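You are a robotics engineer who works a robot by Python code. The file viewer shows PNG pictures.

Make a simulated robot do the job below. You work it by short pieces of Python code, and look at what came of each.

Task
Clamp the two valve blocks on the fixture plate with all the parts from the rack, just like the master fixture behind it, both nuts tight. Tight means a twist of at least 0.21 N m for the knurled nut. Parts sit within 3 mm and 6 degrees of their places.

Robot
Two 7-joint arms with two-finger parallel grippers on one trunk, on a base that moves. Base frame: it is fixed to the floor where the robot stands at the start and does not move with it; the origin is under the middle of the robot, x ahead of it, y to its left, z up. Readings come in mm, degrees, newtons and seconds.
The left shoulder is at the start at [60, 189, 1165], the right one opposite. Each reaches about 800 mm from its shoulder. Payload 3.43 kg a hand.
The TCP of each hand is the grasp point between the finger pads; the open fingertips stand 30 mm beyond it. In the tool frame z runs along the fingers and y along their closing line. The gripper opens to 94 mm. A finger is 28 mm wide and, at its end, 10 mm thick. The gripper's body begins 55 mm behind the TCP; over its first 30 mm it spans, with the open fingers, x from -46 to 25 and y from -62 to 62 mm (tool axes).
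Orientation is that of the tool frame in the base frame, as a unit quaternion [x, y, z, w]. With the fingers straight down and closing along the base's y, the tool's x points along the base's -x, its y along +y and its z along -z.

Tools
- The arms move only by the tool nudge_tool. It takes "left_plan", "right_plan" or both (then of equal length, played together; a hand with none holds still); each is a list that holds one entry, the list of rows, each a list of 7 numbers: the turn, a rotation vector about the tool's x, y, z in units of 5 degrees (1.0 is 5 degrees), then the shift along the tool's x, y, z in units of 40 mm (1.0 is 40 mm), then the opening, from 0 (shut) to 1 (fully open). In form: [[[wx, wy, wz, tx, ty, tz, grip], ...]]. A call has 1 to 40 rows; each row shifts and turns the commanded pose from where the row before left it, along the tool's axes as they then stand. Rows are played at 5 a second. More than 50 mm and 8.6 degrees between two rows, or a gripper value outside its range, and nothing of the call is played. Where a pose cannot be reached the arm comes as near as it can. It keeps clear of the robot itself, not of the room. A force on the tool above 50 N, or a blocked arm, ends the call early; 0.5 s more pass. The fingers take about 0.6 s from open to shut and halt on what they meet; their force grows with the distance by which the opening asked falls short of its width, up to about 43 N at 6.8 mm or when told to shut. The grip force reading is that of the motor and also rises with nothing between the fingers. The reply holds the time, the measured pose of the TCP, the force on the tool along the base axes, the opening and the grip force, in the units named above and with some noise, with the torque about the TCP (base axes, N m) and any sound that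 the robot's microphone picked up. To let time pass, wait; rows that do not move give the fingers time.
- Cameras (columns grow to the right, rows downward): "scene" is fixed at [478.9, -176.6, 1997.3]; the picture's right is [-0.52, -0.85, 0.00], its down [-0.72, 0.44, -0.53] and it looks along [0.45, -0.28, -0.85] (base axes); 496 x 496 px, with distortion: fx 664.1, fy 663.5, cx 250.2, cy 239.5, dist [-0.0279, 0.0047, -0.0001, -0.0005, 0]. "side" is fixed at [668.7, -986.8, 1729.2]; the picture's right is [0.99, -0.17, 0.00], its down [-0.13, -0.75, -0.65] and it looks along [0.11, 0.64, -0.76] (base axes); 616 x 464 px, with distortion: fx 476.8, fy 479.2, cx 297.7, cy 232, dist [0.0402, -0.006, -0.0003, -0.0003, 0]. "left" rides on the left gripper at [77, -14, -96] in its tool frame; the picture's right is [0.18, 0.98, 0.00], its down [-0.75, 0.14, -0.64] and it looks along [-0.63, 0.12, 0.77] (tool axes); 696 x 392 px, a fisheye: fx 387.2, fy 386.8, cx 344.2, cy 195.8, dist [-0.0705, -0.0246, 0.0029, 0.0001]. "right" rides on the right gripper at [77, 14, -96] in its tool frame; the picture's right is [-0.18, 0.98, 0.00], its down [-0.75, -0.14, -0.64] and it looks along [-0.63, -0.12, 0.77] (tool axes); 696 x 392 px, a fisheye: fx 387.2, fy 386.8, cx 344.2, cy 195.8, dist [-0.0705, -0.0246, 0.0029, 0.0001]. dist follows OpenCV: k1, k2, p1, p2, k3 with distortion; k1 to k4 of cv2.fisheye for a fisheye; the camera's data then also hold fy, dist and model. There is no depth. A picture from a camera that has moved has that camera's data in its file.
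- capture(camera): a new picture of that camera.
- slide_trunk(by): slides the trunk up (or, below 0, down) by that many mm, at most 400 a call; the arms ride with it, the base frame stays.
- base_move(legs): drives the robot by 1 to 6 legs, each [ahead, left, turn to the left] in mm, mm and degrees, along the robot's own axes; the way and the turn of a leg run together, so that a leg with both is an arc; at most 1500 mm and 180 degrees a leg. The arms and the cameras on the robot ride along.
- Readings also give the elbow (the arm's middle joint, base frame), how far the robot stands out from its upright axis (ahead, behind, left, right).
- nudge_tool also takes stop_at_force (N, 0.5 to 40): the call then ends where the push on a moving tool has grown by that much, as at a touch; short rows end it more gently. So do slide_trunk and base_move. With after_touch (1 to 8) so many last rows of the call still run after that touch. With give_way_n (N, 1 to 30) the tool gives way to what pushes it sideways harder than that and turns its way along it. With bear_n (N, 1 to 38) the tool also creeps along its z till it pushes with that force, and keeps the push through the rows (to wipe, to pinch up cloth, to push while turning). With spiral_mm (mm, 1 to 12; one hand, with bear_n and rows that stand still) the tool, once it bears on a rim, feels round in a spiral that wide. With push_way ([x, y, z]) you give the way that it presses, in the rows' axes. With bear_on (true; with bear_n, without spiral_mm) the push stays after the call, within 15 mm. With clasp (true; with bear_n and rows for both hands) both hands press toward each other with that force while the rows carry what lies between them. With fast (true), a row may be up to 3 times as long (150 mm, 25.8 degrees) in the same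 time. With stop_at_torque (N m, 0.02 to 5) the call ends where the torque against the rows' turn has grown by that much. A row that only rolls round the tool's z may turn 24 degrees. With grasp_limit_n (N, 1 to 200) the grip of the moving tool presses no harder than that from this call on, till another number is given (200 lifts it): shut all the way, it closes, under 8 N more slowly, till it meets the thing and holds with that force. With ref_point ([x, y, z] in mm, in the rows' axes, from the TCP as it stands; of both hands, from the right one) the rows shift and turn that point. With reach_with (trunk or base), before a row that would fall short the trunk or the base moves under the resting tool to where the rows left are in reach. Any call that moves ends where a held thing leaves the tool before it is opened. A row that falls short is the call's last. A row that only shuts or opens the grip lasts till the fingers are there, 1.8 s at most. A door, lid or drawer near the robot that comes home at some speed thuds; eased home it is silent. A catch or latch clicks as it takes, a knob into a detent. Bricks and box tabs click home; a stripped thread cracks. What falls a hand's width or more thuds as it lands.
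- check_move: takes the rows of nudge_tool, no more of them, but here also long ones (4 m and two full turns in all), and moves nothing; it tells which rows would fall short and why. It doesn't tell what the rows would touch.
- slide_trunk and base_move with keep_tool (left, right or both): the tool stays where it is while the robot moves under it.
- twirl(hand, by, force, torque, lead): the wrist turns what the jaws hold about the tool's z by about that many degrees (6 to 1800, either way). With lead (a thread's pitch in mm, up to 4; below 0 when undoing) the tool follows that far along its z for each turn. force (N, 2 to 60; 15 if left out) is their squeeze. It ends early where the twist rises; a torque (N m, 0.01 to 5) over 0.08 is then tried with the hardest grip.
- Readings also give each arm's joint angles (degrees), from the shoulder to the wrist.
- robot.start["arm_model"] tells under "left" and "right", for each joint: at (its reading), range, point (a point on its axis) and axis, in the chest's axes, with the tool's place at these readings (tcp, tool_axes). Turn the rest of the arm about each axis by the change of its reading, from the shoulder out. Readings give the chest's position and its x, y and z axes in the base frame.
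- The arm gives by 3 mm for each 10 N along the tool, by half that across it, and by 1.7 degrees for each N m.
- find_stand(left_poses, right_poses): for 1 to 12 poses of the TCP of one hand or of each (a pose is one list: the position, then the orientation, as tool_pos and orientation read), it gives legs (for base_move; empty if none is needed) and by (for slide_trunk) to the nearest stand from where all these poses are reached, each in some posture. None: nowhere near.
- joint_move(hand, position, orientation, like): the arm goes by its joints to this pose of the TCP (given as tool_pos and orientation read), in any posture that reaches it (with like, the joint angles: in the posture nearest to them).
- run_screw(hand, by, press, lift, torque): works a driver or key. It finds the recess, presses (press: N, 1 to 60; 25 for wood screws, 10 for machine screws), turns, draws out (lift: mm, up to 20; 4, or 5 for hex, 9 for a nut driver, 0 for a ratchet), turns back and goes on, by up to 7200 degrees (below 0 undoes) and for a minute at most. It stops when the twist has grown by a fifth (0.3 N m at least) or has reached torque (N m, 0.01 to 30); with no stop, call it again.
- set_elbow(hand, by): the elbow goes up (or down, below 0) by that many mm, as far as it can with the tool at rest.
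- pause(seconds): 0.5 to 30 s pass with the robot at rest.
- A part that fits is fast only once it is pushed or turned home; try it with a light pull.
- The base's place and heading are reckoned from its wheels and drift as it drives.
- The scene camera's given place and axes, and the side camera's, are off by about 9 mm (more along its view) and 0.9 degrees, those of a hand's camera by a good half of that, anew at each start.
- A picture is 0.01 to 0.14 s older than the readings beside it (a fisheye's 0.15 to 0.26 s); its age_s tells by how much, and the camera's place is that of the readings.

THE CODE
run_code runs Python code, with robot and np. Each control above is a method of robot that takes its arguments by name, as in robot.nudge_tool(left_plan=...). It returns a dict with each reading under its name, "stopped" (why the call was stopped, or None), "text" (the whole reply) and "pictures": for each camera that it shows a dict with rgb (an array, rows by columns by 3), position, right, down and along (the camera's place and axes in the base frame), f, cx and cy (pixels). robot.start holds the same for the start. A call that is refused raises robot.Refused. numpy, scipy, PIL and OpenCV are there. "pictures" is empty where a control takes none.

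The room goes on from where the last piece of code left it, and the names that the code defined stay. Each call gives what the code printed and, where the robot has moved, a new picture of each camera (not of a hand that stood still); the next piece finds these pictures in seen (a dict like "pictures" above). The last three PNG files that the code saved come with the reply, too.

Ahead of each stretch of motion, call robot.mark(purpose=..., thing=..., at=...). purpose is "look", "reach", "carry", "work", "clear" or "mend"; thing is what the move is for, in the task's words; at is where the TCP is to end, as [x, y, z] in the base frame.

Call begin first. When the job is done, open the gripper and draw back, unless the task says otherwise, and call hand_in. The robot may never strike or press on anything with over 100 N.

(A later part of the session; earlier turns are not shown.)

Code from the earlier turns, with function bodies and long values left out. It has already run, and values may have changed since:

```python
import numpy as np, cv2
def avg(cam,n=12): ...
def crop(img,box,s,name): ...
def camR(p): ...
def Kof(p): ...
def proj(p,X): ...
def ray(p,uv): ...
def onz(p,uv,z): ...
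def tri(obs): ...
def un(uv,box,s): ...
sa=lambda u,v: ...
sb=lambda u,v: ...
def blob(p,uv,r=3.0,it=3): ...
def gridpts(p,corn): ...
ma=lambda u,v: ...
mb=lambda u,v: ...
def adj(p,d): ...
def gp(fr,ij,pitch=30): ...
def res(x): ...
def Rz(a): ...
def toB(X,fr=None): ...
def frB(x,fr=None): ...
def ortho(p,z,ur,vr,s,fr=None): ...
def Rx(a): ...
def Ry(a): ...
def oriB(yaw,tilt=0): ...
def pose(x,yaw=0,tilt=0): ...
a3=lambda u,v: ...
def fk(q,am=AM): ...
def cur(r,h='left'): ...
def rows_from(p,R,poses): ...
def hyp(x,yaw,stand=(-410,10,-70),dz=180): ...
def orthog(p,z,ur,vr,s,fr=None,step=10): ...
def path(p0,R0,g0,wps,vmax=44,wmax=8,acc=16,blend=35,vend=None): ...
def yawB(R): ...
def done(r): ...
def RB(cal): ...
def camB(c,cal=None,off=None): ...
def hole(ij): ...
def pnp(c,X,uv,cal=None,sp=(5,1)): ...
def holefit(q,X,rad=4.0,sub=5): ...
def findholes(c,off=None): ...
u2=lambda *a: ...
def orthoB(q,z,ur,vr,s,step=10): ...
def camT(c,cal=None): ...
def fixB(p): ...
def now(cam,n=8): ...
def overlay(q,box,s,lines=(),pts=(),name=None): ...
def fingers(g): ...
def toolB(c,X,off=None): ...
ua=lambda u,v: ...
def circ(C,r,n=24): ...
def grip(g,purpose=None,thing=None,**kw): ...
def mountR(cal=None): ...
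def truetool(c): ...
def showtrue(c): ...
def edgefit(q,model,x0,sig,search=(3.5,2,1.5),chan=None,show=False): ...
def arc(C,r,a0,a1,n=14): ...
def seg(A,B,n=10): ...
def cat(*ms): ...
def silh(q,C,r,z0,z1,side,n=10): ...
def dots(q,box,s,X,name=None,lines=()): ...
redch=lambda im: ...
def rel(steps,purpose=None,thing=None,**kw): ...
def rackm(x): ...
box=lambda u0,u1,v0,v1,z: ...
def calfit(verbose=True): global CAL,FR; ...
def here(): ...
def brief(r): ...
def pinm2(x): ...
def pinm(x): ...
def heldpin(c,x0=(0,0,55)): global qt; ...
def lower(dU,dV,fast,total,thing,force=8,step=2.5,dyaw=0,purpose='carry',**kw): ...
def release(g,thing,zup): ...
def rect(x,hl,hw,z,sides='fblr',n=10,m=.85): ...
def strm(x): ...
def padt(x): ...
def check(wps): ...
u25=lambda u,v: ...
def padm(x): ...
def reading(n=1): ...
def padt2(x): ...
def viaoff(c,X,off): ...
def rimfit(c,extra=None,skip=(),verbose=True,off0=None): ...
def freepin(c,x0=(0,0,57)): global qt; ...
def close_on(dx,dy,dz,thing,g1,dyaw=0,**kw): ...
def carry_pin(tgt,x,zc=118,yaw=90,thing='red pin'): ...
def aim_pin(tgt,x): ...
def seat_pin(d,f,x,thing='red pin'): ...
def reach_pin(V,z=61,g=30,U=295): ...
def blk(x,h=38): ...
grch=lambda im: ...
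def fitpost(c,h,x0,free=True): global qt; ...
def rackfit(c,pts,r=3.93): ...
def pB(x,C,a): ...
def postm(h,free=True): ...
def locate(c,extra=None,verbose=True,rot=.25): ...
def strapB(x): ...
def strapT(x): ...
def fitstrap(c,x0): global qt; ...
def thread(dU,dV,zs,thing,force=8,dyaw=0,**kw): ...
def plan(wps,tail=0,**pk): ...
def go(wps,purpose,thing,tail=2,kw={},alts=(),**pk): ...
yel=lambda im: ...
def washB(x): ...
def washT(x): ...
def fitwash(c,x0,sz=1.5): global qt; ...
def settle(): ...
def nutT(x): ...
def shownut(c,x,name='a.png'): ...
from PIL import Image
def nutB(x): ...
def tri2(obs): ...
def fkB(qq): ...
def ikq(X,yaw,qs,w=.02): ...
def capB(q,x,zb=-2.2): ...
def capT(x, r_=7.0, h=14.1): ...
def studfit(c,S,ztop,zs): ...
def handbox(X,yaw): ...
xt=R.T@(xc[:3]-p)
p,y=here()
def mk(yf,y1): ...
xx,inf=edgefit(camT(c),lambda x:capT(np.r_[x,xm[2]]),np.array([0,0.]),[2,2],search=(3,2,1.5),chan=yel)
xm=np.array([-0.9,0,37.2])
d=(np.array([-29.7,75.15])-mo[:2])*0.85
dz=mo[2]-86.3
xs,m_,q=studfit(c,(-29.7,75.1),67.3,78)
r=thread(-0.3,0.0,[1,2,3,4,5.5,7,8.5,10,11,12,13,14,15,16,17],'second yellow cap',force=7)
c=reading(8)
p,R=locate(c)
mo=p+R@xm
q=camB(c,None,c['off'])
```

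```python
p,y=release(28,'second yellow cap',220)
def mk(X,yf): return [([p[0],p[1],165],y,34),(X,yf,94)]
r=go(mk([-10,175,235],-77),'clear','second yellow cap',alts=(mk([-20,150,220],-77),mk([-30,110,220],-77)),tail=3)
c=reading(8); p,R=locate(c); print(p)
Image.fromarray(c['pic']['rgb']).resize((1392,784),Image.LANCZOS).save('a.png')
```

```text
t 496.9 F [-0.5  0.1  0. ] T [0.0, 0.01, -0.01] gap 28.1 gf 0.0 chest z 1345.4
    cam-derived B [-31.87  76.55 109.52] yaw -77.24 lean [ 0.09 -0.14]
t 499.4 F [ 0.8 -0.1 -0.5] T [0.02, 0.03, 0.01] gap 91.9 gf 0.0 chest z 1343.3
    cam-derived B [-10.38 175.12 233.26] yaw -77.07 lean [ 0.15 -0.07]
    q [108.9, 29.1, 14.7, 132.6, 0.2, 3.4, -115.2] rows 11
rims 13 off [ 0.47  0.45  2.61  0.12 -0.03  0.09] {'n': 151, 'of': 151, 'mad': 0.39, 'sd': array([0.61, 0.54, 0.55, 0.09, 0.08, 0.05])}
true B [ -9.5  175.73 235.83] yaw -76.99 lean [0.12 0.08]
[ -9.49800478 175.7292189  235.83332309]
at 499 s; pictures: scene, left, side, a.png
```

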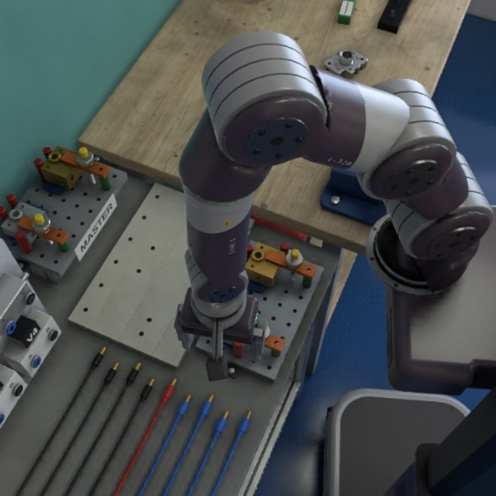

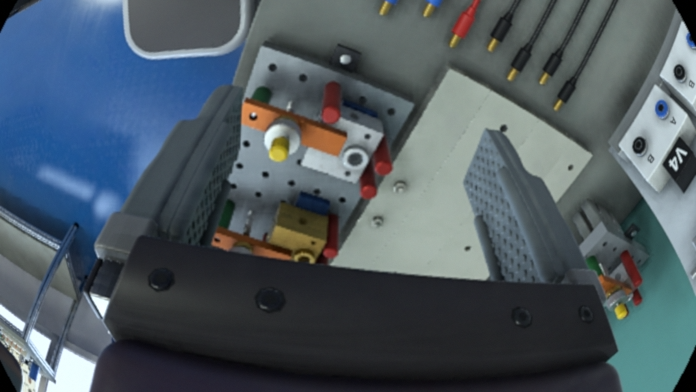

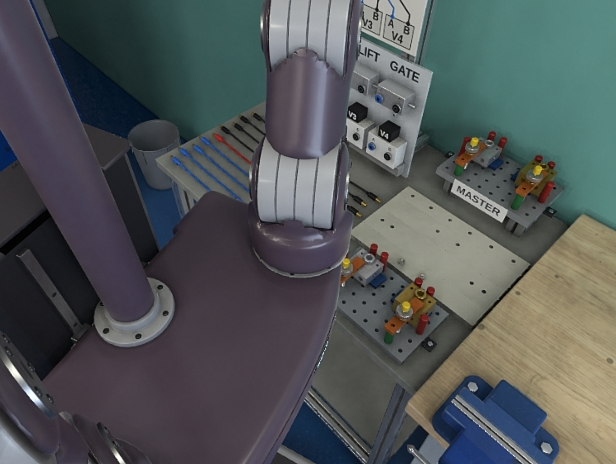

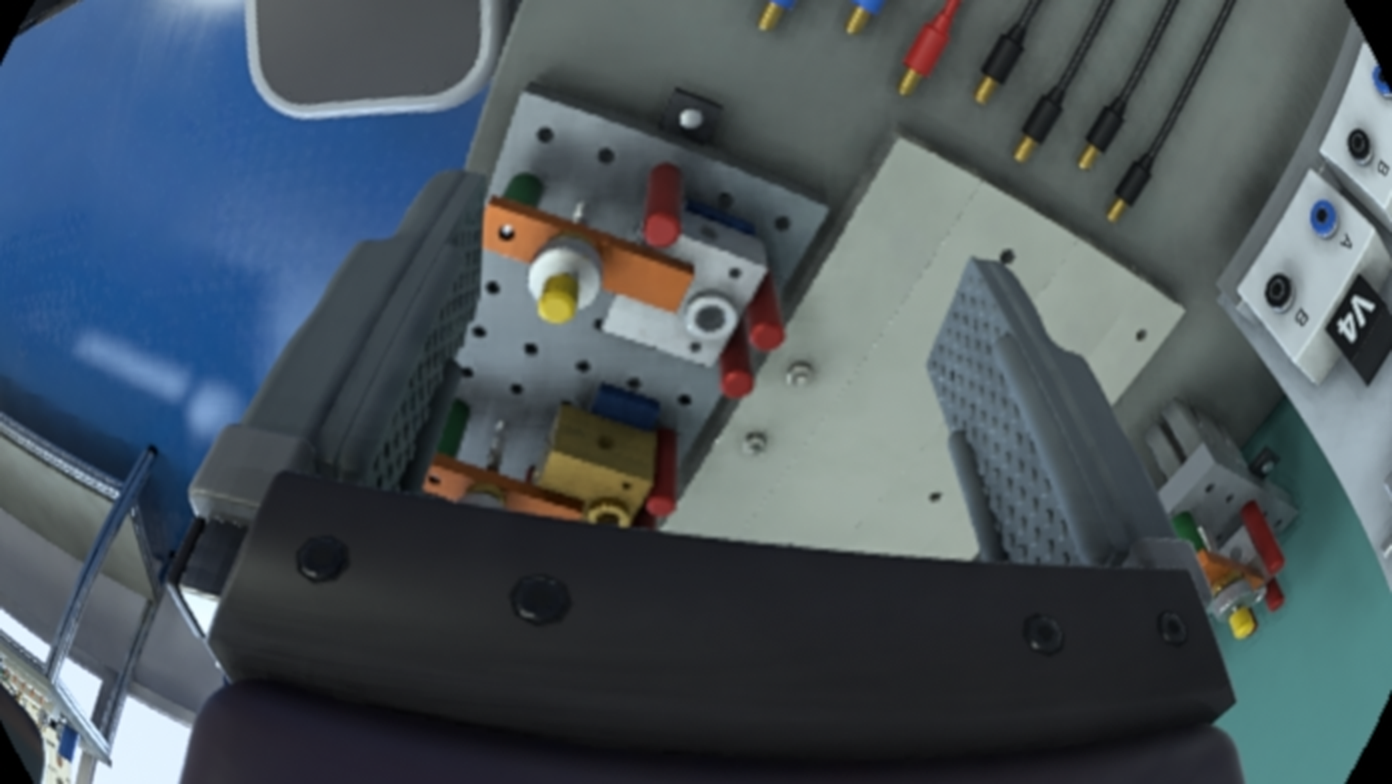

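```python
s=now('side',16); sc=now('scene',16)
def rectL(u0,u1,v0,v1,z): return [(u0,v0,z),(u1,v0,z),(u1,v1,z),(u0,v1,z),(u0,v0,z)]
model=[circ((u,v,55),7) for u,v in [(0,105),(0,-105),(60,45),(60,-45),(60,75),(60,-75)]]
for v,zs in ((75,46),(-75,58)):
    model+=[circ((-30,v,zs+21.3),14.9),circ((-30,v,zs+41.6),6),circ((-60,v,0),7),circ((-60,v,zs),3.5)]
model=[np.array(m,float) for m in model]
mm=[m+np.array([421.5,0,75]) for m in model]
a=overlay(s,(325,232,455,362),6,model); b=overlay(s,(432,115,562,245),6,mm)
im=Image.new('RGB',(1560,780)); im.paste(a,(0,0)); im.paste(b,(780,0)); im.save('a.png')
a=overlay(sc,(195,235,335,385),5.5,model); b=overlay(sc,(-5,135,135,285),5.5,mm)
im=Image.new('RGB',(1540,825)); im.paste(a,(0,0)); im.paste(b,(770,0)); im.save('b.png')
q=camB(c,None,c['off']); overlay(q,(200,30,430,275),4.5,model,name='c.png')
```

```text
at 499 s; pictures: a.png, b.png, c.png
```

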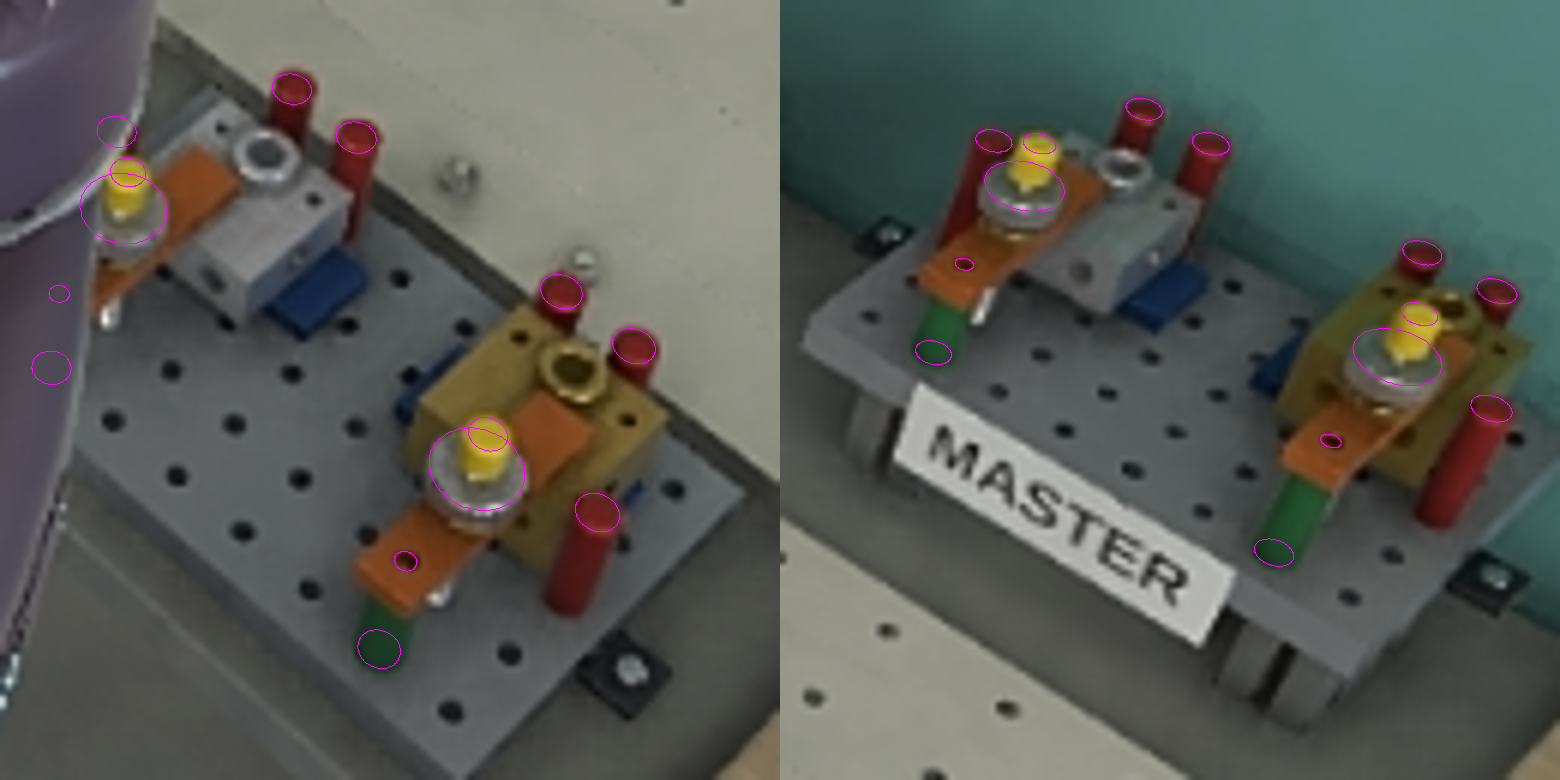

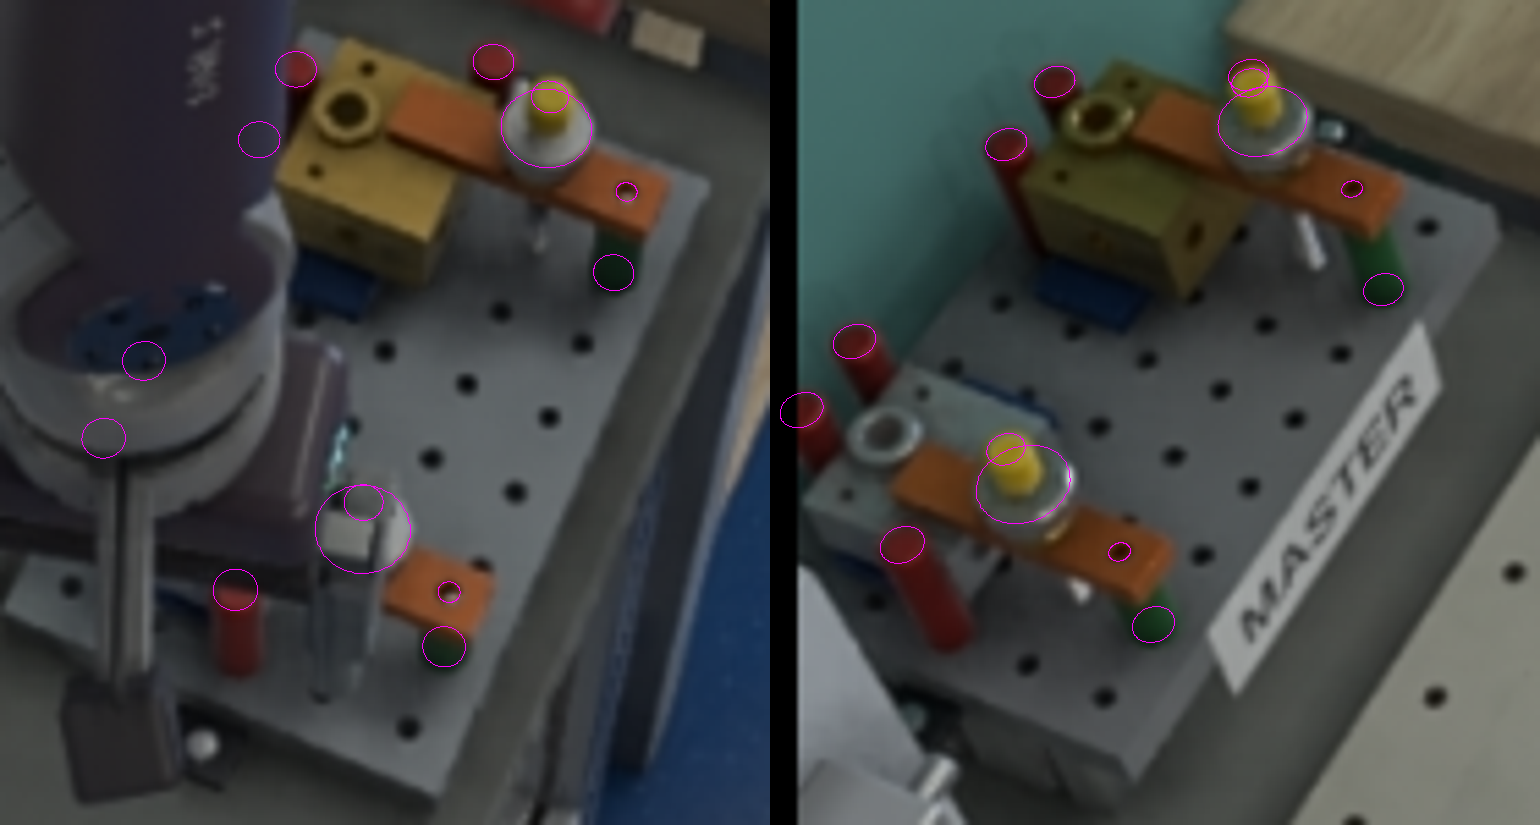

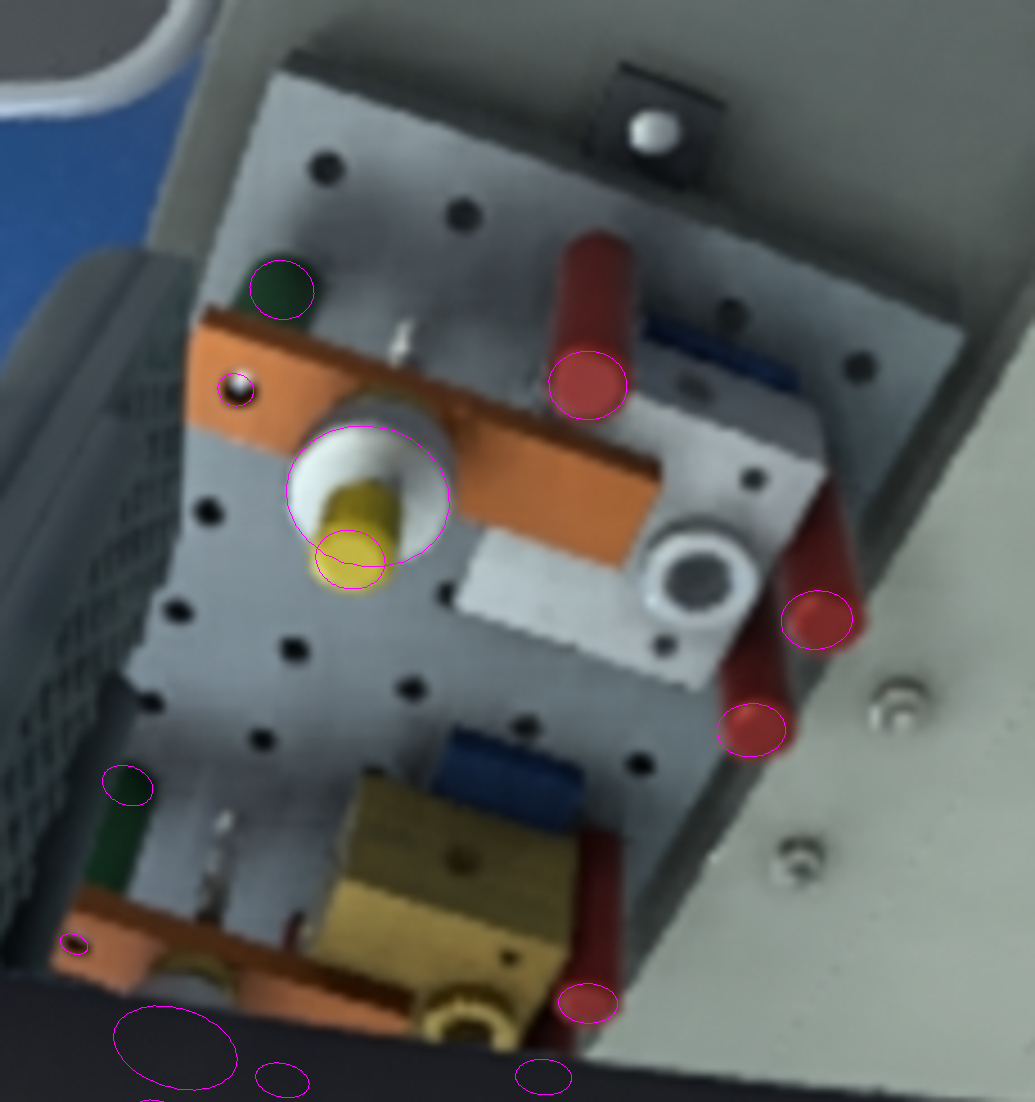

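Request:
hand_in()

```text
Handed in.
```

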